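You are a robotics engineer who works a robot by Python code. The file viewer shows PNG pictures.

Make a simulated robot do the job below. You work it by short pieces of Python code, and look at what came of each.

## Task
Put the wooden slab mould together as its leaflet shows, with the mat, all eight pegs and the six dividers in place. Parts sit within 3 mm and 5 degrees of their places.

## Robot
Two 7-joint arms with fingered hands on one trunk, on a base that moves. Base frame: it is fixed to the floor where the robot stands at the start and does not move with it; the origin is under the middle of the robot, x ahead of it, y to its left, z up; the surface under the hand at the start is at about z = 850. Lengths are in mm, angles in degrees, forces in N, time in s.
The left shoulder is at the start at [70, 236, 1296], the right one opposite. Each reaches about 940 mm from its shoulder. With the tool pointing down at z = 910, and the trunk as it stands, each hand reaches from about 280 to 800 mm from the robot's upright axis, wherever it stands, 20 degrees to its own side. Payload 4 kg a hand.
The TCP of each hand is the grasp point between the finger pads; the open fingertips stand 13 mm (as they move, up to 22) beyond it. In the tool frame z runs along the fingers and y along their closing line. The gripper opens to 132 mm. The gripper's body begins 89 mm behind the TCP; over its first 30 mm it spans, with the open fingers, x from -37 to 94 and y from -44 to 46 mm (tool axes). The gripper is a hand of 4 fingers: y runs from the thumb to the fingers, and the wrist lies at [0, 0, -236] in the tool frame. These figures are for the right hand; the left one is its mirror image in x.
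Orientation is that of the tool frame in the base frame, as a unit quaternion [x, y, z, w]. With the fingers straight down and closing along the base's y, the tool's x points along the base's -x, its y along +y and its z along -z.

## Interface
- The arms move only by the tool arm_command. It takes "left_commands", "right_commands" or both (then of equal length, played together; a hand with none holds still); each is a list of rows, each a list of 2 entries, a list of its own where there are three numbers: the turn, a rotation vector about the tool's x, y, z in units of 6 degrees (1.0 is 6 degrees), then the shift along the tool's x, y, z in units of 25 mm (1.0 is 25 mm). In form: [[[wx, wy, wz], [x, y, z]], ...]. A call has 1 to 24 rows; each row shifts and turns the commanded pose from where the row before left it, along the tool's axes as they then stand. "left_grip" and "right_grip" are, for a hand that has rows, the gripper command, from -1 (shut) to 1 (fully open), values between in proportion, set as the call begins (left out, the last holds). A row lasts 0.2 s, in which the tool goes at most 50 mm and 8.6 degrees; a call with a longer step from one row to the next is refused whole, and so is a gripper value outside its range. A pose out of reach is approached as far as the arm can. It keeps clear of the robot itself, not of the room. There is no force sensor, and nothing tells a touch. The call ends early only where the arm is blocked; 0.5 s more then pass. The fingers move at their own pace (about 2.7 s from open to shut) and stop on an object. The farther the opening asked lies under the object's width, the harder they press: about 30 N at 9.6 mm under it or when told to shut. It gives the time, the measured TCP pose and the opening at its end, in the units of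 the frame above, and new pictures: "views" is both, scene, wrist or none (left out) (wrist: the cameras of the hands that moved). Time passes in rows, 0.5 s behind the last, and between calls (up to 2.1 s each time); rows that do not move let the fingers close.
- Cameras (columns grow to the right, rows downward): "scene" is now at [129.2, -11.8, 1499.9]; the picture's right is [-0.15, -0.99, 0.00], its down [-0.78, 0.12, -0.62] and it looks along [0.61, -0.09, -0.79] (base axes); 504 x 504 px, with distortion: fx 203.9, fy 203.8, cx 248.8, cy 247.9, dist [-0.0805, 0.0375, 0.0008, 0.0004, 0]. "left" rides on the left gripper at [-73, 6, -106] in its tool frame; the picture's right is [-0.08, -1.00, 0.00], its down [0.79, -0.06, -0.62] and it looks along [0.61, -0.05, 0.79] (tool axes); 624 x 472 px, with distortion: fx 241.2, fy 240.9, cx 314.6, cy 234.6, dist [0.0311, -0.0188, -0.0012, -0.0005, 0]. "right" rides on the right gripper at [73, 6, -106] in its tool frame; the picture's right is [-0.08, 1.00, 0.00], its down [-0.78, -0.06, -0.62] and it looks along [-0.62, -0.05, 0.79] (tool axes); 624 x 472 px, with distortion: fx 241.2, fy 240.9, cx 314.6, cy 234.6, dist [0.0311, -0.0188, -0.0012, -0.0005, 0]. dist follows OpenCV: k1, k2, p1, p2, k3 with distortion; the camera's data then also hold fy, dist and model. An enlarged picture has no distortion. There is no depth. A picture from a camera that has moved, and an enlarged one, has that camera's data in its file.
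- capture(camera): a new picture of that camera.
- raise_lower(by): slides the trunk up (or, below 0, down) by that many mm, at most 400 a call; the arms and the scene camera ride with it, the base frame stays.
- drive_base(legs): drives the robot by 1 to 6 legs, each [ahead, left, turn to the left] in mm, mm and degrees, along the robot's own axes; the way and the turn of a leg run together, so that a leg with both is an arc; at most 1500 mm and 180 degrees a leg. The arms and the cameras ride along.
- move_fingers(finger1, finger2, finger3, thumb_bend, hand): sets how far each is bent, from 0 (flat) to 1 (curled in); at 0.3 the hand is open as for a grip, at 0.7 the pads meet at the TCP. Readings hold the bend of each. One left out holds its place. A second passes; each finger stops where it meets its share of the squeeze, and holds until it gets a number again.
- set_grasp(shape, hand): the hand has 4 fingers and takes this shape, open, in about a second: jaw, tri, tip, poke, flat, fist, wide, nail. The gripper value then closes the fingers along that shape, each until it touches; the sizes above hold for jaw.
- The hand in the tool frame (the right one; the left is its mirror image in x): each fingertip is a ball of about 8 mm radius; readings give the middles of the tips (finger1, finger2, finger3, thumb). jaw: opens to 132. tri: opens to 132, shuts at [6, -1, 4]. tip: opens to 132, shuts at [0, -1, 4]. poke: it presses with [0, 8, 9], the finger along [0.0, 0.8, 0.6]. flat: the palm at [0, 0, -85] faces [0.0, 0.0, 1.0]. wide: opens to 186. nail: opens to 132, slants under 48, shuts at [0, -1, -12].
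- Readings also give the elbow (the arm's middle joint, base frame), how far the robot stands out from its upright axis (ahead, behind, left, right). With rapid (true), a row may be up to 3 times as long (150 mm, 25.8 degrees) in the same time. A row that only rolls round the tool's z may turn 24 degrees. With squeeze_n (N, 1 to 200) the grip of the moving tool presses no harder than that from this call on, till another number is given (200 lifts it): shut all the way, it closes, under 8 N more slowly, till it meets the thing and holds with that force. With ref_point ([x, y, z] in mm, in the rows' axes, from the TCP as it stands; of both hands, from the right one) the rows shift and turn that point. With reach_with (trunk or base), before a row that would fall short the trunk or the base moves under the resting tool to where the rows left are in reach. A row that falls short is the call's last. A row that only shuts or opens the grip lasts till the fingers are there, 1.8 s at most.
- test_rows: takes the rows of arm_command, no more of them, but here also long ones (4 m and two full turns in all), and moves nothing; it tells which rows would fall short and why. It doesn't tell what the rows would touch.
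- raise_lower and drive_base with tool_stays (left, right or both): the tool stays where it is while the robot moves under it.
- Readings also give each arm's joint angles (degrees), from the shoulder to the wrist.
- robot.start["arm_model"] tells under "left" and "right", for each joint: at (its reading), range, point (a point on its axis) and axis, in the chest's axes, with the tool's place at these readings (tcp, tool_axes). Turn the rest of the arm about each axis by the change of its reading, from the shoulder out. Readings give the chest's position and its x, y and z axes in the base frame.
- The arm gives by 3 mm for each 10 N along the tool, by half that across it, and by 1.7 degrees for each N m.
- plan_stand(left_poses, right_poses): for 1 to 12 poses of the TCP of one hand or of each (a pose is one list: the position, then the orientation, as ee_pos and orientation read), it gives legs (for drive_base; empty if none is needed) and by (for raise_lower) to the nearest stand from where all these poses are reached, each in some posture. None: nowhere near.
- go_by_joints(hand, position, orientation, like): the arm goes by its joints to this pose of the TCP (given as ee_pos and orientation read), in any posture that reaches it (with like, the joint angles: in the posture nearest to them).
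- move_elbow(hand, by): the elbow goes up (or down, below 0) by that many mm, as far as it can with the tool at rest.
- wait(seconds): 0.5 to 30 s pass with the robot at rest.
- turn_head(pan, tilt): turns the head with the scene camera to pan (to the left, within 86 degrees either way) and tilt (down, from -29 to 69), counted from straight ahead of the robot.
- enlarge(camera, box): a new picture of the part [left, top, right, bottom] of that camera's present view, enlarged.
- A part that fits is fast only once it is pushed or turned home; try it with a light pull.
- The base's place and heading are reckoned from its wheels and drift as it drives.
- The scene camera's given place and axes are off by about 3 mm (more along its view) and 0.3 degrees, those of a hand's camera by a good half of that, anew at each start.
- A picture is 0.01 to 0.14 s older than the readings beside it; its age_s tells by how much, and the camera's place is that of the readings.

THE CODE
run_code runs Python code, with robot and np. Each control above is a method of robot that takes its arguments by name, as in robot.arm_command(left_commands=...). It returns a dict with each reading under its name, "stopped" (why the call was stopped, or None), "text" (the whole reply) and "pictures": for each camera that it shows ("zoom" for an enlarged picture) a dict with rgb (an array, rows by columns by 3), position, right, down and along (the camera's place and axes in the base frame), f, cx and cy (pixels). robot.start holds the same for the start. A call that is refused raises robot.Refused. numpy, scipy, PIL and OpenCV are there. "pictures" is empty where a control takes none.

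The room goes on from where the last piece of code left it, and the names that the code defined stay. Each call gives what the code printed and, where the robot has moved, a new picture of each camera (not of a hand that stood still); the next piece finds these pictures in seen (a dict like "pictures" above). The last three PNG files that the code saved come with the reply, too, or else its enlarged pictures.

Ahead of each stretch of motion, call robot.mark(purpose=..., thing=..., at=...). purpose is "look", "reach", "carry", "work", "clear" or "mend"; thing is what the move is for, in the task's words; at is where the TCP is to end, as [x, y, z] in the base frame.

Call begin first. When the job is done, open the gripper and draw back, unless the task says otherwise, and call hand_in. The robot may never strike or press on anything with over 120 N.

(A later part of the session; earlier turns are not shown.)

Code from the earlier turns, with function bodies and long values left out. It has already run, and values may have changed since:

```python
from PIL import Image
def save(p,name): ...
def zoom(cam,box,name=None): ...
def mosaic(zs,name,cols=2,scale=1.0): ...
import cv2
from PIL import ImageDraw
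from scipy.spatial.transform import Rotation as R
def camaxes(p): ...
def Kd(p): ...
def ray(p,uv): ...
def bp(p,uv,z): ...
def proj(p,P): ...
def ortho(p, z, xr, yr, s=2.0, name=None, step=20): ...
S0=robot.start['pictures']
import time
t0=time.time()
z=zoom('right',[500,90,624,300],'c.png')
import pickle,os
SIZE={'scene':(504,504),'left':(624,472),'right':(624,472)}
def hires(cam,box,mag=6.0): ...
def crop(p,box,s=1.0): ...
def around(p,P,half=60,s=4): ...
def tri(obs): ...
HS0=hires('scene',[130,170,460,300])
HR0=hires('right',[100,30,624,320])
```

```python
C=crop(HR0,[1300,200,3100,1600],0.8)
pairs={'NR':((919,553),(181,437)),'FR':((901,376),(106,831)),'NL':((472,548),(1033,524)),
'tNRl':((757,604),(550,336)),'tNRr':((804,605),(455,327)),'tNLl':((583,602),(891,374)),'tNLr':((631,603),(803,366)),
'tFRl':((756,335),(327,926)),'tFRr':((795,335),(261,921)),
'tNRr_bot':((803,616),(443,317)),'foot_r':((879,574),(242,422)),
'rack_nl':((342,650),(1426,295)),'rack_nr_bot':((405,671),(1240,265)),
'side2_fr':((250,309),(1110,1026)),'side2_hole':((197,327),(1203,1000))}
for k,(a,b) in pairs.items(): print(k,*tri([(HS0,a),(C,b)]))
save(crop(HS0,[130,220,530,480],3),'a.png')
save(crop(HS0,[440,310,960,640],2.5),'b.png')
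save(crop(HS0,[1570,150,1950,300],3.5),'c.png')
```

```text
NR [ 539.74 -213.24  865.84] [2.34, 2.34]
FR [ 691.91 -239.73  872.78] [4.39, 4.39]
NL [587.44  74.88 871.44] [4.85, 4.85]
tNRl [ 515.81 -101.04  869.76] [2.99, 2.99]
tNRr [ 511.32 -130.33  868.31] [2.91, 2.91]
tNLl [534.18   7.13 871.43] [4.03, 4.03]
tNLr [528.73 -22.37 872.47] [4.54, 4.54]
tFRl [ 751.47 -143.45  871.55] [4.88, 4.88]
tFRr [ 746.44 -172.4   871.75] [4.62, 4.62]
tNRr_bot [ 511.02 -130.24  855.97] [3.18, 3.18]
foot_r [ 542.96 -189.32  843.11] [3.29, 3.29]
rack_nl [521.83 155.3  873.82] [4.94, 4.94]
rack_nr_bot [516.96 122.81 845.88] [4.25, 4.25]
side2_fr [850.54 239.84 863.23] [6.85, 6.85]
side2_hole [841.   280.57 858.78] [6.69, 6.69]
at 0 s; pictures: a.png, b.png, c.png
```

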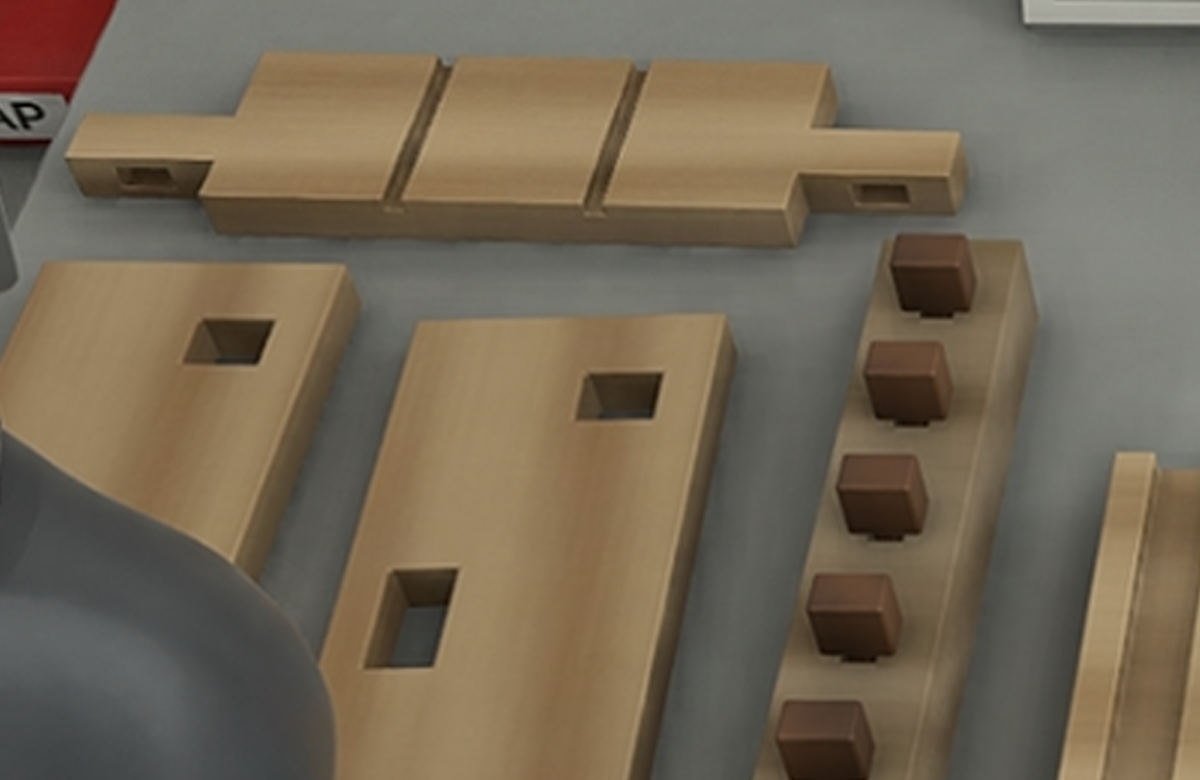

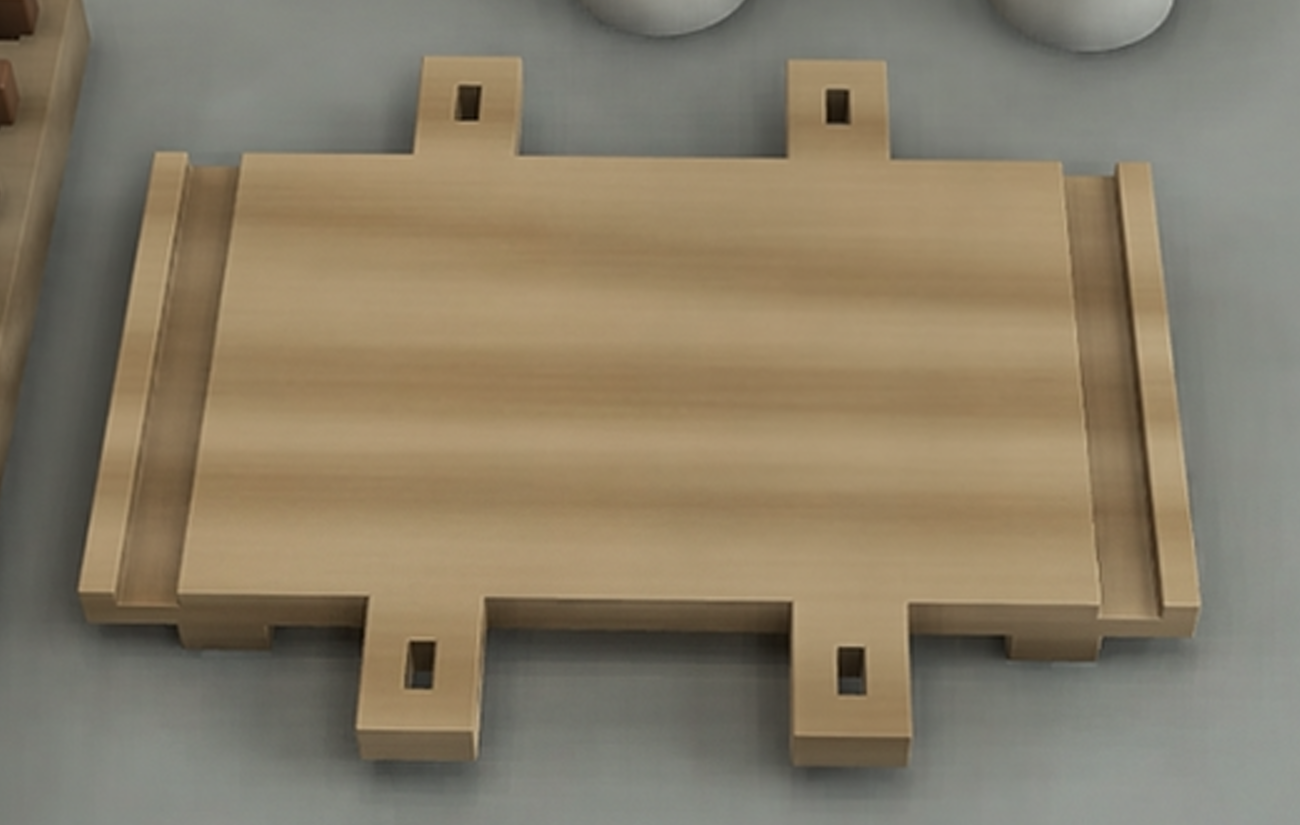

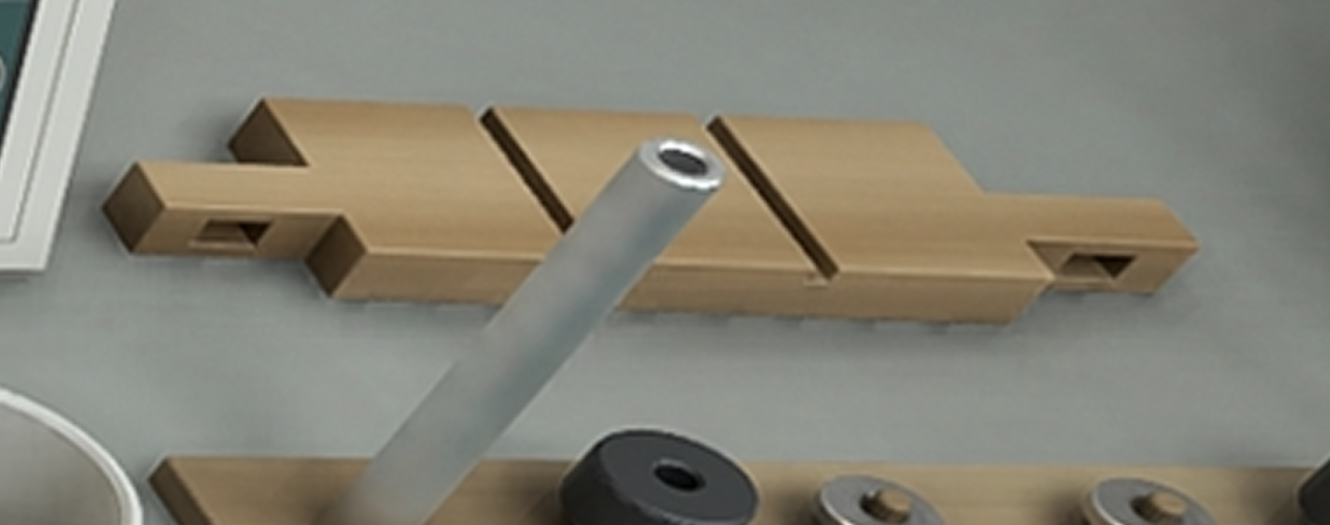

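```python
Ca=crop(HS0,[130,220,530,480],3); Cb=crop(HS0,[440,310,960,640],2.5); Cc=crop(HS0,[1570,150,1950,300],3.5)
zt=871
c4=bp(Cb,[(79,593),(1201,606),(1150,163),(155,152)],zt); print(c4)
ctr=c4.mean(0); ey=(c4[0]-c4[1]+c4[3]-c4[2]); th=np.degrees(np.arctan2(-ey[0],ey[1])); print(ctr,th)
def Rz(a): return R.from_euler('z',a,degrees=True).as_matrix()
def loc(P): return (np.array(P)-ctr)@Rz(th)
print('corners',loc(c4))
print('groove',loc(bp(Cb,[(116,594),(178,594),(1100,604),(1165,605),(188,153),(243,154),(1062,162),(1117,163)],zt)))
print('tenon',loc(bp(Cb,[(357,730),(475,731),(793,736),(913,737),(424,57),(522,58),(789,60),(887,61)],zt)))
print('mort',loc(bp(Cb,[(409,640),(436,640),(404,688),(433,689),(837,646),(865,646),(837,694),(866,695),(458,85),(482,85),(455,121),(480,121)],zt)))
def vplane(p,uv,P0,n):
    v=ray(p,uv);o=np.array(p['position']);t=((np.array(P0)-o)@n)/(v@n);return o+v*t[:,None]
print('front',loc(vplane(Cb,[(88,623),(184,648),(270,649),(1008,659),(1097,660),(1195,637),(120,605),(1160,616)],c4[0],Rz(th)[:,0])))
print('endwall',loc(bp(Ca,[(264,53),(830,66),(785,209),(200,195),(85,115),(66,157),(961,133),(948,177),(236,117),(214,161),(810,128),(799,173),(440,57),(458,58),(633,60),(651,61)],zt-26+16)))
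print('side',loc(bp(Ca,[(418,322),(727,314),(584,373),(663,372),(575,420),(654,419),(390,569),(458,567),(364,669),(433,667)],zt-26+14)))
print('side',loc(bp(HS0,[(166,690),(299,688),(255,636),(286,635),(250,659),(282,658),(250,309),(145,307)],zt-26+14)))
print('endR',loc(bp(Cc,[(265,99),(930,123),(1050,280),(364,249),(136,163),(165,208),(1160,200),(1198,245)],zt-26+16)))
print('mat',loc(bp(HS0,[(1039,381),(1366,385),(1303,245)],zt-26+3)))
print('tubes',loc(bp(HS0,[(705,323),(875,330),(667,296),(742,296),(836,300),(912,304)],zt-26)))
print('table',loc(bp(HS0,[(100,737),(1900,762),(232,88),(160,255)],zt-26)))
```

```text
[[ 582.64   73.61  871.  ]
 [ 534.39 -213.56  871.  ]
 [ 688.68 -239.93  871.  ]
 [ 737.19   47.04  871.  ]]
[635.73 -83.21 871.  ] -9.566179435881963
corners [[ -78.41  145.82    0.  ]
 [ -78.26 -145.38    0.  ]
 [  78.26 -145.74    0.  ]
 [  78.41  145.3     0.  ]]
groove [[ -78.58  136.16    0.  ]
 [ -78.35  120.05    0.  ]
 [ -78.02 -119.26    0.  ]
 [ -78.08 -136.08    0.  ]
 [  78.15  135.59    0.  ]
 [  77.98  119.45    0.  ]
 [  78.29 -120.07    0.  ]
 [  78.12 -136.11    0.  ]]
tenon [[-119.07   70.23    0.  ]
 [-118.94   40.58    0.  ]
 [-119.25  -39.23    0.  ]
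 [-119.11  -69.31    0.  ]
 [ 118.66   69.11    0.  ]
 [ 118.67   39.58    0.  ]
 [ 119.    -40.79    0.  ]
 [ 119.01  -70.26    0.  ]]
mort [[ -91.8    59.05    0.  ]
 [ -91.7    52.11    0.  ]
 [-106.41   59.31    0.  ]
 [-106.61   51.93    0.  ]
 [ -92.05  -50.83    0.  ]
 [ -91.94  -58.01    0.  ]
 [-106.62  -50.52    0.  ]
 [-106.81  -57.86    0.  ]
 [ 107.06   58.18    0.  ]
 [ 107.16   51.01    0.  ]
 [  92.22   58.19    0.  ]
 [  92.32   50.8     0.  ]]
front [[ -78.41  145.63  -13.87]
 [ -78.41  121.76  -25.21]
 [ -78.41   98.8   -25.19]
 [ -78.41  -97.74  -25.68]
 [ -78.41 -121.39  -25.64]
 [ -78.41 -145.8   -14.16]
 [ -78.41  135.92   -5.29]
 [ -78.41 -135.36   -4.59]]
endwall [[233.95 399.81 -10.  ]
 [230.86 243.7  -10.  ]
 [174.05 245.74 -10.  ]
 [177.15 401.28 -10.  ]
 [208.03 441.21 -10.  ]
 [191.35 441.21 -10.  ]
 [204.32 203.84 -10.  ]
 [186.99 204.7  -10.  ]
 [207.83 400.26 -10.  ]
 [190.36 401.29 -10.  ]
 [205.71 244.74 -10.  ]
 [187.97 244.53 -10.  ]
 [233.01 351.16 -10.  ]
 [232.67 346.13 -10.  ]
 [232.54 298.05 -10.  ]
 [232.2  293.03 -10.  ]]
side [[132.77 333.15 -12.  ]
 [136.83 254.38 -12.  ]
 [115.19 286.59 -12.  ]
 [115.83 266.63 -12.  ]
 [ 98.77 285.3  -12.  ]
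 [ 99.41 265.57 -12.  ]
 [ 48.57 319.24 -12.  ]
 [ 49.45 302.94 -12.  ]
 [ 17.13 317.52 -12.  ]
 [ 17.98 301.36 -12.  ]]
side [[-177.82  319.68  -12.  ]
 [-175.3   239.3   -12.  ]
 [-139.53  275.19  -12.  ]
 [-138.53  255.94  -12.  ]
 [-155.84  274.16  -12.  ]
 [-154.86  254.55  -12.  ]
 [ 152.7   353.2   -12.  ]
 [ 153.73  435.86  -12.  ]]
endR [[  329.34  -812.16   -10.  ]
 [  322.32  -970.93   -10.  ]
 [  263.57  -965.35   -10.  ]
 [  272.52  -808.55   -10.  ]
 [  303.99  -768.95   -10.  ]
 [  287.05  -768.14   -10.  ]
 [  293.57 -1009.4    -10.  ]
 [  276.91 -1008.25   -10.  ]]
mat [[  95.39 -254.8   -23.  ]
 [  94.88 -499.9   -23.  ]
 [ 253.16 -499.85  -23.  ]]
tubes [[ 156.68   -2.08  -26.  ]
 [ 150.85 -135.76  -26.  ]
 [ 187.06   29.03  -26.  ]
 [ 187.95  -31.41  -26.  ]
 [ 184.4  -106.92  -26.  ]
 [ 180.67 -167.56  -26.  ]]
table [[-202.52  357.33  -26.  ]
 [-203.04 -719.11  -26.  ]
 [ 468.75  455.75  -26.  ]
 [ 230.18  452.47  -26.  ]]
at 0 s; pictures: none, as the robot has not moved
```

```python
lib=r'''
import numpy as np, cv2, copy
from scipy.spatial.transform import Rotation as R
from scipy.optimize import least_squares
from scipy.ndimage import map_coordinates
from PIL import Image, ImageDraw
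def T_(Rm=None,p=None):
    T=np.eye(4)
    if Rm is not None: T[:3,:3]=Rm
    if p is not None: T[:3,3]=p
    return T
def Rax(ax,a): return R.from_euler(ax,a,degrees=True).as_matrix()
def inv(T): return T_(T[:3,:3].T,-T[:3,:3].T@T[:3,3])
def ap(T,P): return np.asarray(P,float)@T[:3,:3].T+T[:3,3]
def d6(v): return T_(R.from_rotvec(np.radians(v[3:6])).as_matrix(),v[:3])
def l6(T): return np.r_[T[:3,3],np.degrees(R.from_matrix(T[:3,:3]).as_rotvec())]
def B(x0,x1,y0,y1,z0,z1): return [min(x0,x1),max(x0,x1),min(y0,y1),max(y0,y1),min(z0,z1),max(z0,z1)]
# ---- shapes: return (added boxes, subtracted boxes)
def sh_base(d):
    a=[B(-d['bW'],d['bW'],-d['bL'],d['bL'],-d['bT'],0)];s=[]
    for sy in (1,-1):
        a.append(B(-d['btx'],d['btx'],sy*(d['bty']-d['btw']),sy*(d['bty']+d['btw']),-d['bT'],0))
        a.append(B(-d['bW'],d['bW'],sy*d['bf0'],sy*d['bf1'],-d['bH'],-d['bT']))
        s.append(B(-200,200,sy*d['gi'],sy*d['go'],-d['gd'],50))
        for sx in (1,-1): s.append(B(sx*d['m0'],sx*d['m1'],sy*(d['bty']-d['mw']),sy*(d['bty']+d['mw']),-60,50))
    return a,s
def sh_end(d):   # x along, y thickness (slots on +y), z up from bottom edge
    t=d['eT']/2
    a=[B(-d['eW'],d['eW'],-t,t,0,d['eH']),B(-d['etx'],d['etx'],-t,t,d['et0'],d['et1'])];s=[]
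    for sx in (1,-1):
        s.append(B(sx*(d['es']-d['esw']),sx*(d['es']+d['esw']),t-d['esd'],50,-50,150))
        s.append(B(sx*d['em0'],sx*d['em1'],-d['emw'],d['emw'],-50,150))
    return a,s
def sh_side(d):  # x thickness, y along, z up from bottom edge
    t=d['sT']/2
    a=[B(-t,t,-d['sL'],d['sL'],0,d['sH'])];s=[]
    for sy in (1,-1):
        s.append(B(-50,50,sy*(d['sby']-d['sbw']),sy*(d['sby']+d['sbw']),d['sb0'],d['sb1']))
        s.append(B(-50,50,sy*(d['sey']-d['sew']),sy*(d['sey']+d['sew']),d['se0'],d['se1']))
    return a,s
def sh_mat(d): return [B(-d['mX'],d['mX'],-d['mY'],d['mY'],-d['mT'],0)],[]
def sh_peg(d):   # origin: middle of the head's underside
    return [B(-d['pX'],d['pX'],-d['pY'],d['pY'],0,d['pH']),B(-d['psx'],d['psx'],-d['psy'],d['psy'],-d['psl'],0)],[]
def sh_long(d):  # x thickness, y along, z=0 top edge
    t=d['dT']/2
    return [B(-t,t,-d['lL'],d['lL'],-d['dH'],0)],[B(-9,9,k*d['lp']-d['lw'],k*d['lp']+d['lw'],-d['ld'],9) for k in (-1.5,-.5,.5,1.5)]
def sh_short(d):
    t=d['dT']/2
    return [B(-t,t,-d['kL'],d['kL'],-d['dH'],0)],[B(-9,9,k*d['kp']-d['kw'],k*d['kp']+d['kw'],-99,-d['kd']) for k in (-1,1)]
def sh_rack(d): return [B(-d['rL'],d['rL'],-d['rW'],d['rW'],-d['rH'],0)],[]
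SH=dict(base=sh_base,end=sh_end,side=sh_side,mat=sh_mat,peg=sh_peg,long=sh_long,short=sh_short,rack=sh_rack)
class Shape:
    def __init__(s,kind,d):
        s.kind=kind; a,b=SH[kind](d); allb=np.array(a+b,float); s.src=[]; s.c=[]
        for ax in range(3):
            v=allb[:,2*ax:2*ax+2].ravel(); u,i=np.unique(np.round(v,6),return_index=True); s.src.append(i); s.c.append(u)
        mid=[(c[1:]+c[:-1])/2 for c in s.c]; G=np.stack(np.meshgrid(*mid,indexing='ij'),-1)
        ins=lambda q:(G[...,0]>q[0])&(G[...,0]<q[1])&(G[...,1]>q[2])&(G[...,1]<q[3])&(G[...,2]>q[4])&(G[...,2]<q[5])
        occ=np.zeros(G.shape[:3],bool)
        for q in a: occ|=ins(q)
        for q in b: occ&=~ins(q)
        s.occ=occ; bx=[]; left=occ.copy()
        for idx in np.argwhere(occ):
            i,j,k=idx
            if not left[i,j,k]: continue
            i1,j1,k1=i+1,j+1,k+1
            while k1<occ.shape[2] and occ[i:i1,j:j1,k1].all(): k1+=1
            while j1<occ.shape[1] and occ[i:i1,j1,k:k1].all(): j1+=1
            while i1<occ.shape[0] and occ[i1,j:j1,k:k1].all(): i1+=1
            left[i:i1,j:j1,k:k1]=False
            bx.append([s.c[0][i],s.c[0][i1],s.c[1][j],s.c[1][j1],s.c[2][k],s.c[2][k1]])
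        s.boxes=np.array(bx)
        P=np.pad(occ,1); E=[]
        for ax in range(3):
            o=[q for q in range(3) if q!=ax]; Q=np.transpose(P,[ax]+o)
            for j in range(len(s.c[o[0]])):
                for k in range(len(s.c[o[1]])):
                    code=Q[:,j,k]*1+Q[:,j+1,k]*2+Q[:,j,k+1]*4+Q[:,j+1,k+1]*8; i=1
                    while i<len(code)-1:
                        c=code[i]
                        if c in (1,2,4,8,7,11,13,14):
                            i1=i
                            while code[i1+1]==c: i1+=1
                            A=[0]*3;Bq=[0]*3;A[ax]=i-1;Bq[ax]=i1
                            A[o[0]]=Bq[o[0]]=j;A[o[1]]=Bq[o[1]]=k
                            cc=c if c in (1,2,4,8) else 15-c
                            n=np.zeros(3); n[o[0]]=1 if cc in (1,4) else -1; n[o[1]]=1 if cc in (1,2) else -1
                            if c not in (1,2,4,8): n=-n
                            E.append((A,Bq,c in (1,2,4,8),n)); i=i1
                        i+=1
        s.EA=np.array([e[0] for e in E]);s.EB=np.array([e[1] for e in E]);s.conv=np.array([e[2] for e in E]);s.N=np.array([e[3] for e in E])
    def ends(s,d=None):
        if d is None: c=s.c
        else:
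            a,b=SH[s.kind](d); allb=np.array(a+b,float); c=[allb[:,2*ax:2*ax+2].ravel()[s.src[ax]] for ax in range(3)]
        return np.stack([c[k][s.EA[:,k]] for k in range(3)],1),np.stack([c[k][s.EB[:,k]] for k in range(3)],1)
def hidden(P,o,solids,eps=0.25):
    h=np.zeros(len(P),bool)
    for T,bx in solids:
        Ti=inv(T);p=ap(Ti,P);v=ap(Ti,o)-p; v=np.where(np.abs(v)<1e-9,1e-9,v)
        for q in bx:
            t0=(q[0::2]+0.02-p)/v;t1=(q[1::2]-0.02-p)/v
            tn=np.minimum(t0,t1).max(1);tf=np.maximum(t0,t1).min(1)
            h|=(tf>np.maximum(tn,0))&(tn<1)
    return h
def hidden_caps(P,o,caps):
    h=np.zeros(len(P),bool)
    if caps is None or len(caps)==0: return h
    v=o-P;L=np.linalg.norm(v,axis=1);v=v/L[:,None]
    for c in caps:
        w=c[:3]-P;t=np.clip((w*v).sum(1),0,L);h|=np.linalg.norm(w-v*t[:,None],axis=1)<c[3]
    return h
def camT(p):
    M=np.array([p['right'],p['down'],p['along']],float).T;U,S,Vt=np.linalg.svd(M)
    return T_(U@Vt,p['position'])
def pj(Tc,p,P,fs=0.0):
    c=ap(inv(Tc),P);z=np.maximum(c[:,2],1e-3);x=c[:,0]/z;y=c[:,1]/z
    if 'dist' in p:
        d=p['dist'];r2=np.minimum(x*x+y*y,4);k=1+d[0]*r2+d[1]*r2**2
        x,y=x*k+2*d[2]*x*y+d[3]*(r2+2*x*x),y*k+d[2]*(r2+2*y*y)+2*d[3]*x*y
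    return np.c_[p['f']*(1+fs)*x+p['cx'],p.get('fy',p['f'])*(1+fs)*y+p['cy']],c[:,2]
'''
open('lib1.py','w').write(lib); exec(lib)
D=dict(bW=78.3,bL=145.6,bT=14,btx=119,bty=55,btw=15,bf0=98,bf1=121.6,bH=26,gi=119.7,go=136,gd=5,m0=92,m1=107,mw=3.7,
 eT=15,eW=78,eH=57,etx=119,et0=26,et1=43,es=26.5,esw=2.5,esd=4,em0=92,em1=107,emw=3.7,
 sT=14,sL=156.5,sH=80,sby=55,sbw=15.8,sb0=11,sb1=27,sey=128,sew=8.3,se0=46,se1=65,
 mX=77,mY=119,mT=3,pX=7,pY=8,pH=14,psx=5,psy=3,psl=24,dT=3,dH=48,lL=123,lp=48,lw=2,ld=24,kL=77,kp=26.5,kw=2,kd=24,rL=160,rW=14,rH=28)
sb=Shape('base',D); print(len(sb.EA),len(sb.boxes))
save(crop(HS0,[1000,225,1480,720],2.4),'a.png'); save(crop(HR0,[150,50,1330,1550],0.9),'b.png')
```

```text
156 17
at 0 s; pictures: a.png, b.png
```

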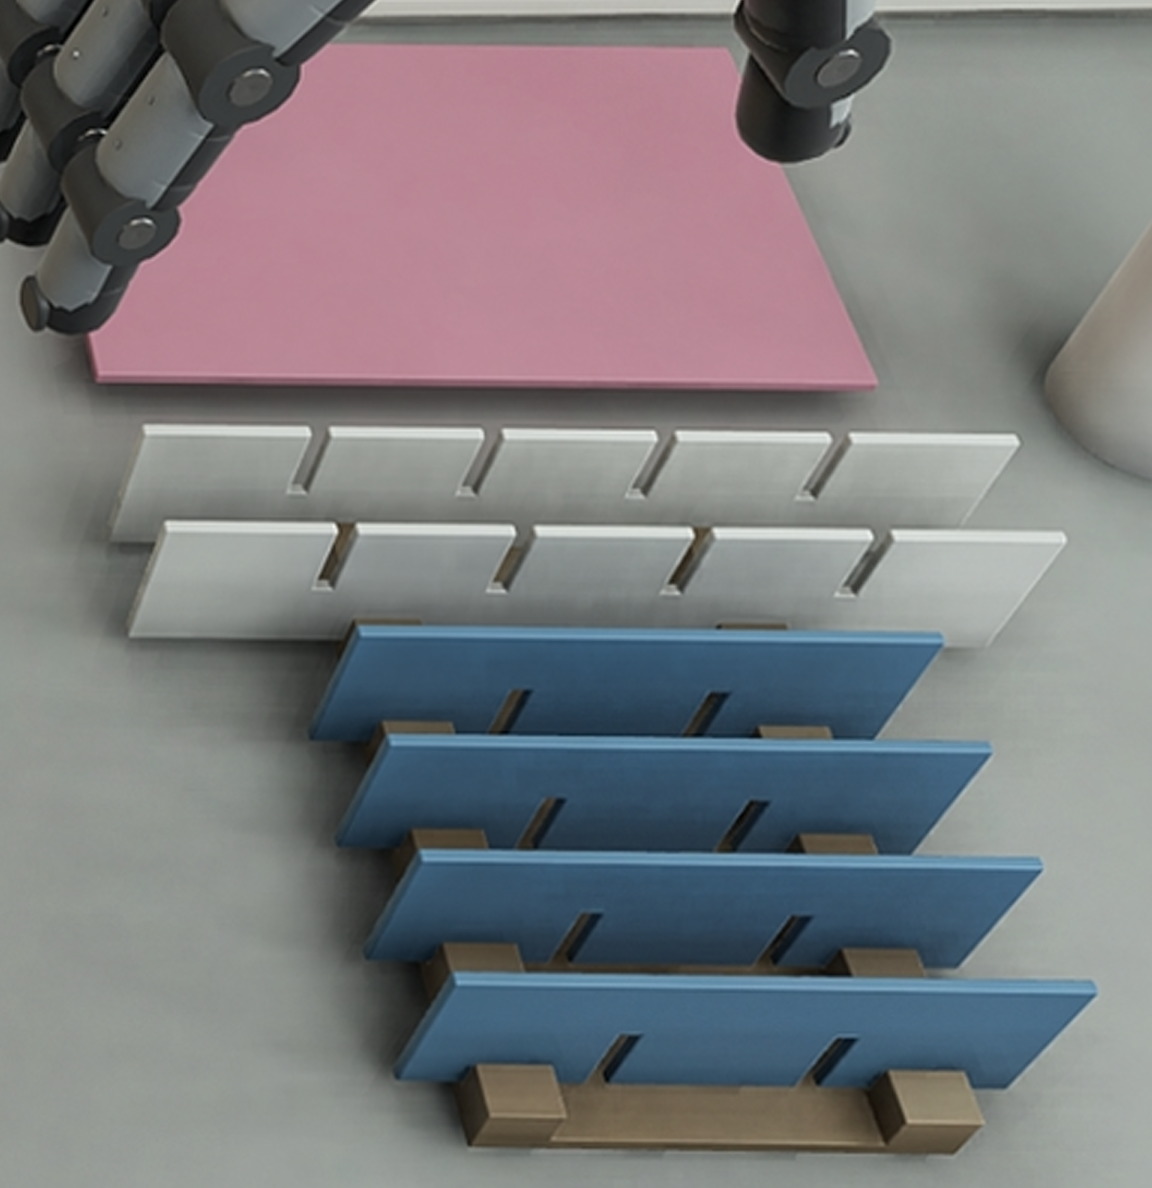

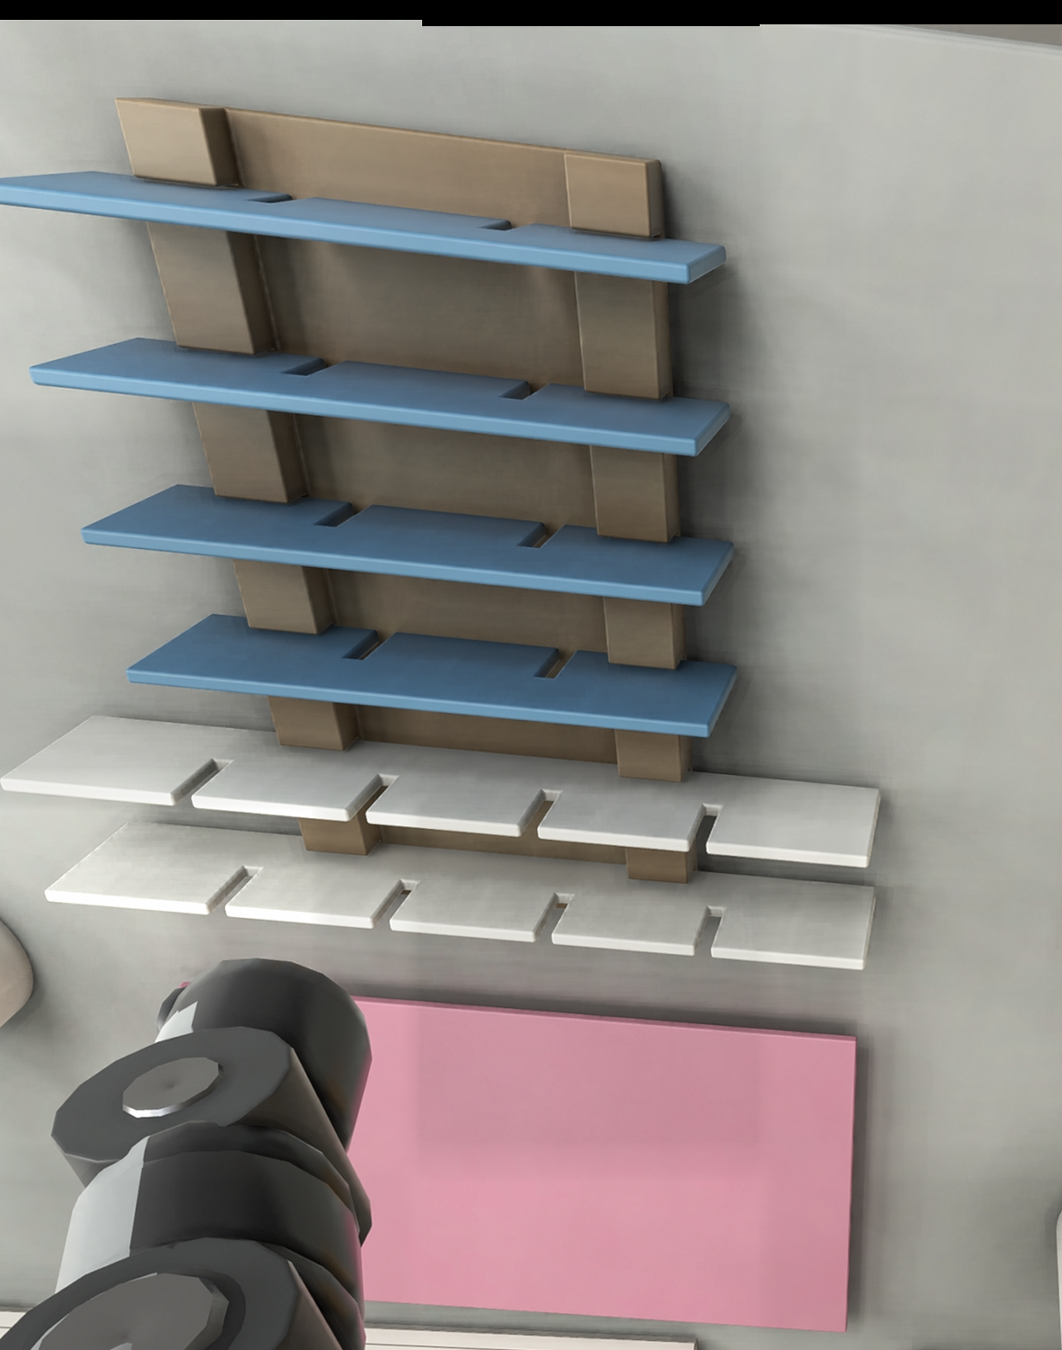

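```python
lib2=r'''
CAL=globals().get('CAL',{c:np.zeros(7) for c in ('scene','left','right')})
CALSIG={'scene':np.array([3,3,5,.3,.3,.3,.002]),'left':np.array([1.8,1.8,3,.18,.18,.18,.002]),'right':np.array([1.8,1.8,3,.18,.18,.18,.002])}
def View(p,cam,caps=None,G=None,sig=(0.15,0.04),excl=()):
    im=np.asarray(p['rgb']).astype('float32'); ok=cv2.erode((im.sum(2)>6).astype('uint8'),np.ones((5,5),'uint8'))
    for poly in excl: cv2.fillPoly(ok,[np.array(poly,'int32')],0)
    return dict(p=p,cam=cam,T=camT(p),im=cv2.GaussianBlur(im,(0,0),0.8).astype('float16'),ok=ok,caps=caps,dv=np.zeros(6),sig=sig)
def vT(v,cal=None,dv=None):
    cal=CAL[v['cam']] if cal is None else cal; dv=v['dv'] if dv is None else dv
    return v['T']@d6(dv)@d6(cal[:6])
def vpj(v,P): return pj(vT(v),v['p'],np.atleast_2d(P),CAL[v['cam']][6])[0]
def vray(v,uv):
    p=v['p'];uv=np.atleast_2d(np.array(uv,float));fs=1+CAL[v['cam']][6]
    if 'dist' in p:
        K=np.array([[p['f']*fs,0,p['cx']],[0,p['fy']*fs,p['cy']],[0,0,1]])
        n=cv2.undistortPointsIter(uv.reshape(-1,1,2),K,np.array(p['dist'],float),None,None,(3,50,1e-9)).reshape(-1,2)
    else: n=(uv-[p['cx'],p['cy']])/(p['f']*fs)
    T=vT(v);d=np.c_[n,np.ones(len(n))]@T[:3,:3].T
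    return T[:3,3],d/np.linalg.norm(d,axis=1)[:,None]
def vbp(v,uv,P0,n=(0,0,1)):
    if np.isscalar(P0): P0=(0,0,P0)
    o,d=vray(v,uv);n=np.array(n,float);t=((np.array(P0)-o)@n)/(d@n);return o+d*t[:,None]
def vtri(obs):
    A=np.zeros((3,3));b=np.zeros(3);L=[]
    for v,uv in obs:
        o,d=vray(v,uv);d=d[0];M=np.eye(3)-np.outer(d,d);A+=M;b+=M@o;L.append((M,o))
    X=np.linalg.solve(A,b); return X,[round(float(np.linalg.norm(M@(X-o))),2) for M,o in L]
_shc={}
def shape(kind):
    key=(kind,str(SH[kind](D)))
    if key not in _shc:
        if len(_shc)>200: _shc.clear()
        _shc[key]=Shape(kind,D)
    return _shc[key]
def samples(v,name,parts,step=7):
    pt=parts[name];s=shape(pt['kind']);A,Bq=s.ends();T=pt['T'];Tc=vT(v);fs=CAL[v['cam']][6]
    ua,za=pj(Tc,v['p'],ap(T,A),fs);ub,zb=pj(Tc,v['p'],ap(T,Bq),fs)
    L=np.linalg.norm(ua-ub,axis=1);L[(za<20)|(zb<20)]=0;L=np.minimum(L,4000)
    ei=[];tt=[]
    for e in range(len(A)):
        if L[e]<9: continue
        n=max(1,int((L[e]-8)/step)); ei+=[e]*n; tt+=list((4+(L[e]-8)*(np.arange(n)+.5)/n)/L[e])
    if not ei: return None
    ei=np.array(ei);tt=np.array(tt);Pl=A[ei]+(Bq-A)[ei]*tt[:,None];P=ap(T,Pl)
    uv,z=pj(Tc,v['p'],P,fs);H,W=v['ok'].shape
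    k=(uv[:,0]>6)&(uv[:,0]<W-7)&(uv[:,1]>6)&(uv[:,1]<H-7)
    k[k]=v['ok'][uv[k,1].astype(int),uv[k,0].astype(int)]>0
    if not k.any(): return None
    ei,tt,P,uv,z=ei[k],tt[k],P[k],uv[k],z[k]
    sol=[(q['T'],shape(q['kind']).boxes) for q in parts.values()]
    k=~hidden(P+0.08*s.N[ei]@T[:3,:3].T,Tc[:3,3],sol)&~hidden_caps(P,Tc[:3,3],v['caps'])
    if not k.any(): return None
    ei,tt,P,uv,z=ei[k],tt[k],P[k],uv[k],z[k]
    dirs=(Bq-A)[ei]@T[:3,:3].T;dirs/=np.linalg.norm(dirs,axis=1)[:,None]
    t=pj(Tc,v['p'],P+0.2*dirs,fs)[0]-uv;t/=np.linalg.norm(t,axis=1)[:,None]+1e-12
    return dict(name=name,shape=s,ei=ei,tt=tt,uv=uv,t=t,n=np.c_[-t[:,1],t[:,0]],z=z,P=P)
def search(v,S,rad,thr=2.0):
    im=v['im'].astype('float32');r=int(np.ceil(rad))+2;ks=np.arange(-r,r+.01,.5);ls=np.arange(-3,3.1,1.5)
    X=S['uv'][:,None,None,:]+ks[None,:,None,None]*S['n'][:,None,None,:]+ls[None,None,:,None]*S['t'][:,None,None,:]
    N=len(X);X=X.reshape(N,-1,2).astype('float32')
    pr=cv2.remap(im,X[...,0],X[...,1],cv2.INTER_LINEAR).reshape(N,len(ks),len(ls),3).mean(2)
    g=np.zeros((N,len(ks)));g[:,2:-2]=np.linalg.norm(pr[:,4:]-pr[:,:-4],axis=2)/2
    pk=np.zeros_like(g,bool);pk[:,3:-3]=(g[:,3:-3]>=g[:,2:-4])&(g[:,3:-3]>g[:,4:-2])
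    sc=np.where(pk&(np.abs(ks)<=rad),np.sqrt(g)*np.exp(-0.5*(ks/(0.7*rad))**2),0);i=np.clip(sc.argmax(1),1,len(ks)-2);a=np.arange(N)
    g0,g1,g2=g[a,i-1],g[a,i],g[a,i+1];off=ks[i]+0.5*np.clip((g0-g2)/(2*(g0-2*g1+g2)-1e-9),-1,1)
    S['off']=off;S['good']=(sc.max(1)>0)&(g1>thr);S['g']=g1;S['m']=S['uv']+off[:,None]*S['n']
def fit(vs,free={},dims={},cams=(),pts=(),rads=(4,3,2),vfree=False,extra=None,edges=True,step=7,verbose=True,use=None):
    """vs: [(view,parts)]; parts: name->{kind,T}, dict objects may be shared. free: list of (part dict, sigma6 in the part's frame)"""
    free=list(free);dn=list(dims);d0={k:D[k] for k in dn};T0=[q['T'].copy() for q,_ in free]
    idx={};n=0
    for j,(q,_) in enumerate(free): idx[id(q)]=(n,j);n+=6
    di={k:n+j for j,k in enumerate(dn)};n+=len(dn)
    ci={c:n+7*j for j,c in enumerate(cams)};n+=7*len(cams)
    vi={}
    if vfree:
        for v,_ in vs:
            key=id(v['dv'])
            if key not in vi: vi[key]=(n,v);n+=6
    x=np.zeros(n);sig=np.ones(n)
    for q,sg in free: sig[idx[id(q)][0]:idx[id(q)][0]+6]=np.maximum(sg,1e-4)
    for k in dn: sig[di[k]]=dims[k]
    for c in cams: x[ci[c]:ci[c]+7]=CAL[c];sig[ci[c]:ci[c]+7]=CALSIG[c]
    for a,v in vi.values(): x[a:a+6]=v['dv'];sig[a:a+6]=[v['sig'][0]]*3+[v['sig'][1]]*3
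    def put(x):
        for q,_ in free: a,j=idx[id(q)];q['T']=T0[j]@d6(x[a:a+6])
        for k in dn: D[k]=d0[k]+x[di[k]]
        for c in cams: CAL[c]=x[ci[c]:ci[c]+7].copy()
        for a,v in vi.values(): v['dv'][:]=x[a:a+6]
    for rad in rads:
        obs=[]
        if edges:
          for v,parts in vs:
            for name,q in parts.items():
                if q.get('skip') or (use is not None and name not in use): continue
                S=samples(v,name,parts,step)
                if S is None: continue
                search(v,S,rad*v.get('rs',1));k=S['good']
                if 'filt' in q: k=k&q['filt'](v,S)
                if k.sum()<2: continue
                cnt=np.bincount(S['ei'][k],minlength=len(S['shape'].EA))[S['ei'][k]]
                w=np.minimum(S['g'][k]/8,1)*np.where(S['shape'].conv[S['ei'][k]],1,.5)/np.sqrt(1+cnt/4.)/0.6*v.get('w',1)
                obs.append((v,q,S['shape'],S['ei'][k],S['tt'][k],S['n'][k],S['m'][k],w))
        def res(o):
            v,q,s,ei,tt,nn,m,w=o;A,Bq=s.ends(D) if dn else s.ends()
            return ((vpj(v,ap(q['T'],A[ei]+(Bq-A)[ei]*tt[:,None]))-m)*nn).sum(1)
        def pres(o):
            v,q,f,uv=o[:4];return (vpj(v,ap(q['T'],np.atleast_2d(f(D) if callable(f) else f)))-np.atleast_2d(uv)).ravel()
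        for it in range(3):
            Hs=np.diag(1/sig**2);b=-x/sig**2;allr=[]
            for o,fn in [(o,res) for o in obs]+[(o,pres) for o in pts]+([((None,None),lambda o:np.array(extra()))] if extra else []):
                v,q=o[0],o[1];r=fn(o);cols=[]
                if v is None: cols=list(range(n));w=np.ones(len(r))
                else:
                    if id(q) in idx: cols+=list(range(idx[id(q)][0],idx[id(q)][0]+6))
                    if v['cam'] in ci: cols+=list(range(ci[v['cam']],ci[v['cam']]+7))
                    if id(v['dv']) in vi: cols+=list(range(vi[id(v['dv'])][0],vi[id(v['dv'])][0]+6))
                    cols+=[di[k] for k in dn if k in dimsof(q['kind'])]
                    if fn is res: w=o[7]/np.sqrt(1+(r/max(.35*rad,.7))**2);allr.append(r)
                    else: w=np.full(len(r),1/(o[4] if len(o)>4 else 1.0))
                if not cols: continue
                J=np.zeros((len(r),len(cols)))
                for j,c in enumerate(cols):
                    h=min(1e-3,sig[c]*.01);put1(c,x,h,free,idx,T0,dn,di,d0,ci,vi);J[:,j]=(fn(o)-r)/h;put1(c,x,0,free,idx,T0,dn,di,d0,ci,vi)
                J*=w[:,None];Hs[np.ix_(cols,cols)]+=J.T@J;b[cols]-=J.T@(r*w)
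            Cv=np.linalg.inv(Hs*np.outer(sig,sig))*np.outer(sig,sig);x=x+Cv@b;put(x)
    sd=np.sqrt(np.diag(Cv))
    if verbose:
        if allr: r=np.concatenate(allr);print('edges',len(r),'median |r| %.2f px'%np.median(np.abs(r)))
        if pts: print('points rms %.2f'%np.sqrt(np.mean(np.concatenate([pres(o) for o in pts])**2)))
        for q,_ in free: a=idx[id(q)][0];print(' ',q.get('name',q['kind']),'moved',np.round(x[a:a+6],2),'sd',np.round(sd[a:a+6],2))
        if dn: print(' ',{k:(round(D[k],2),round(sd[di[k]],2)) for k in dn})
        for c in cams: print(' ',c,np.round(CAL[c][:6],2),round(CAL[c][6],4),'sd',np.round(sd[ci[c]:ci[c]+6],2))
    return x,sd
def put1(c,x,h,free,idx,T0,dn,di,d0,ci,vi):
    y=x.copy();y[c]+=h
    if c<6*len(free): j=c//6;free[j][0]['T']=T0[j]@d6(y[6*j:6*j+6]);return
    for k in dn:
        if di[k]==c: D[k]=d0[k]+y[c];return
    for k,a in ci.items():
        if a<=c<a+7: CAL[k]=y[a:a+7].copy();return
    for a,v in vi.values():
        if a<=c<a+6: v['dv'][:]=y[a:a+6];return
_dk={}
def dimsof(kind):
    if kind not in _dk:
        class Rec(dict):
            def __getitem__(s,k): s.used.add(k);return dict.__getitem__(s,k)
        r=Rec(D);r.used=set();SH[kind](r);_dk[kind]=r.used
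    return _dk[kind]
def draw(v,parts,name=None,box=None,s=None,names=None,maxw=1100,pts=None,line=True):
    im=np.asarray(v['p']['rgb']).astype('uint8');SS=[q for q in (samples(v,nm,parts,3) for nm in (names or parts)) if q]
    if box is None:
        if SS: U=np.concatenate([q['uv'] for q in SS]);box=[U[:,0].min()-25,U[:,1].min()-25,U[:,0].max()+25,U[:,1].max()+25]
        else: box=[0,0,im.shape[1],im.shape[0]]
    l,t,r,b=[int(q) for q in box]
    if s is None: s=min(4,maxw/max(r-l,b-t))
    src=cv2.GaussianBlur(im,(0,0),0.4/s) if s<0.8 else im
    o=cv2.warpAffine(src,np.array([[s,0,-l*s],[0,s,-t*s]],float),(int((r-l)*s),int((b-t)*s)),flags=cv2.INTER_CUBIC)
    if line:
      for q in SS:
        for u in ((q['uv']-[l,t])*s)[::max(1,int(round(1.5/s)))]:
            a,c=int(round(u[0])),int(round(u[1]))
            if 0<=a<o.shape[1] and 0<=c<o.shape[0]: o[c:c+2,a:a+1]=(0,255,255)
    if pts is not None:
        for u in (vpj(v,pts)-[l,t])*s: cv2.drawMarker(o,(int(round(u[0])),int(round(u[1]))),(255,0,0),cv2.MARKER_CROSS,9,1)
    if name: Image.fromarray(o).save(name); print(name,'box',l,t,'scale %.3f'%s)
    return o
def Part(kind,T,name=None): return dict(kind=kind,T=T.copy(),name=name or kind)
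'''
open('lib2.py','w').write(lib2); exec(lib2)
vS0=View(HS0,'scene',excl=[[(0,0),(110,150),(140,330),(250,480),(380,540),(445,620),(440,665),(360,665),(200,560),(100,610),(60,780),(0,780)],[(970,270),(1130,40),(1400,0),(1430,200),(1360,300),(1300,300),(1290,180),(1200,190),(1060,370),(1000,370)]])
def c2h(uv,off,s): return np.array(uv,float)/s+np.array(off)
vR0=View(HR0,'right',excl=[c2h([(575,520),(640,440),(710,430),(790,480),(915,530),(915,640),(1090,790),(1050,900),(1050,1400),(480,1400),(480,830),(530,690),(620,640)],(1300,200),.8),c2h([(150,1000),(230,950),(320,960),(380,1030),(380,1700),(0,1700),(40,1100)],(150,50),.9)])
P={}
P['base']=Part('base',T_(Rz(th),ctr))
h=lambda uv:c2h(uv,(1300,200),.8); hb=lambda uv:c2h(uv,(440,310),2.5)
pts=[(vR0,P['base'],lambda d:[(-d['bW'],-d['bL'],0),(d['bW'],-d['bL'],0),(-d['bW'],d['bL'],0),(-d['btx'],-d['bty']+d['btw'],0),(-d['btx'],-d['bty']-d['btw'],0),(-d['btx'],d['bty']+d['btw'],0),(d['btx'],-d['bty']+d['btw'],0),(d['btx'],-d['bty']-d['btw'],0)],h([(181,437),(106,831),(1033,524),(550,336),(455,327),(891,374),(327,926),(261,921)]),1.5),
(vS0,P['base'],lambda d:[(-d['bW'],d['bL'],0),(-d['bW'],-d['bL'],0),(d['bW'],-d['bL'],0),(d['bW'],d['bL'],0),(-d['btx'],d['bty']+d['btw'],0),(d['btx'],-d['bty']-d['btw'],0)],hb([(79,593),(1201,606),(1150,163),(155,152),(357,730),(887,61)]),0.7)]
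fit([],[(P['base'],[20,20,20,.01,.01,3])],dims=dict(bW=2,bL=3,btx=3),cams=('scene','right'),pts=pts,edges=False)
print(P['base']['T'][:3,3])
C2=lambda uv:c2h(uv,(150,50),.9); C1=lambda uv:c2h(uv,(1000,225),2.4)
prs={'matNL':((97,377),(856,1042)),'k0L':((453,972),(687,282)),'k1L':((418,850),(696,456)),'k1R':((1041,859),(32,381)),'k2L':((385,735),(702,605)),'k2R':((989,742),(85,541)),'k3L':((356,625),(709,738)),'k3R':((940,633),(130,681)),
'l0L':((163,520),(867,867)),'l0R':((1064,532),(3,788)),'l1L':((144,425),(863,969)),'l1R':((1018,435),(47,898)),'k0Lb':((395,1078),(725,247)),'rack':((470,1145),(661,160))}
TT={}
for k,(a,b) in prs.items():
    X,e=vtri([(vS0,C1(a)),(vR0,C2(b))]); TT[k]=X; print(k,ap(inv(P['base']['T']),X),e)
```

```text
points rms 1.16
  base moved [ 4.38  0.36  3.15  0.   -0.   -0.33] sd [2.59 1.93 2.72 0.01 0.01 0.16]
  {'bW': (np.float64(78.81), np.float64(0.36)), 'bL': (np.float64(145.65), np.float64(0.45)), 'btx': (np.float64(119.87), np.float64(0.5))}
  scene [-0.4  -1.04 -0.55  0.3   0.01  0.23] -0.0 sd [2.23 2.32 3.09 0.17 0.16 0.15]
  right [-0.12 -0.43  0.18  0.24 -0.07 -0.16] 0.0002 sd [1.64 1.66 2.63 0.15 0.15 0.14]
[640.11 -83.58 874.15]
matNL [  88.62 -253.2   -16.34] [0.06, 0.06]
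k0L [-151.71 -292.99   28.39] [0.72, 0.72]
k1L [-115.04 -293.17   26.94] [0.63, 0.63]
k1R [-117.49 -447.53   30.89] [0.8, 0.8]
k2L [ -78.56 -293.44   25.92] [0.86, 0.86]
k2R [ -81.78 -446.88   31.45] [0.77, 0.77]
k3L [ -42.07 -293.41   26.12] [0.63, 0.63]
k3R [ -45.74 -446.96   31.12] [0.93, 0.93]
l0L [  -5.48 -247.93   25.54] [0.74, 0.74]
l0R [ -12.   -490.82   33.81] [0.8, 0.8]
l1L [  30.38 -248.39   25.59] [0.35, 0.35]
l1R [  22.36 -490.     35.13] [0.74, 0.74]
k0Lb [-154.96 -292.33  -18.85] [0.75, 0.75]
rack [-171.54 -308.57  -22.91] [0.43, 0.43]
at 0 s; pictures: none, as the robot has not moved
```

```python
def Tq(pos,q): return T_(R.from_quat(q).as_matrix(),pos)
def Tee(r,h): return Tq(r[h+'_ee_pos'],r[h+'_orientation'])
st=robot.start
TR=Tee(st,'right'); TL=Tee(st,'left')
zf=zoom('right',[400,120,580,400]); zt_=zoom('right',[90,190,250,410])
mosaic([zf,zt_],'a.png')
zs=zoom('scene',[292,150,376,234]); save(crop(zs,[0,0,504,504],2),'b.png')
zl=zoom('scene',[112,222,206,302]); save(crop(zl,[0,0,504,504],2),'c.png')
```

```text
at 0 s; pictures: a.png, b.png, c.png
```

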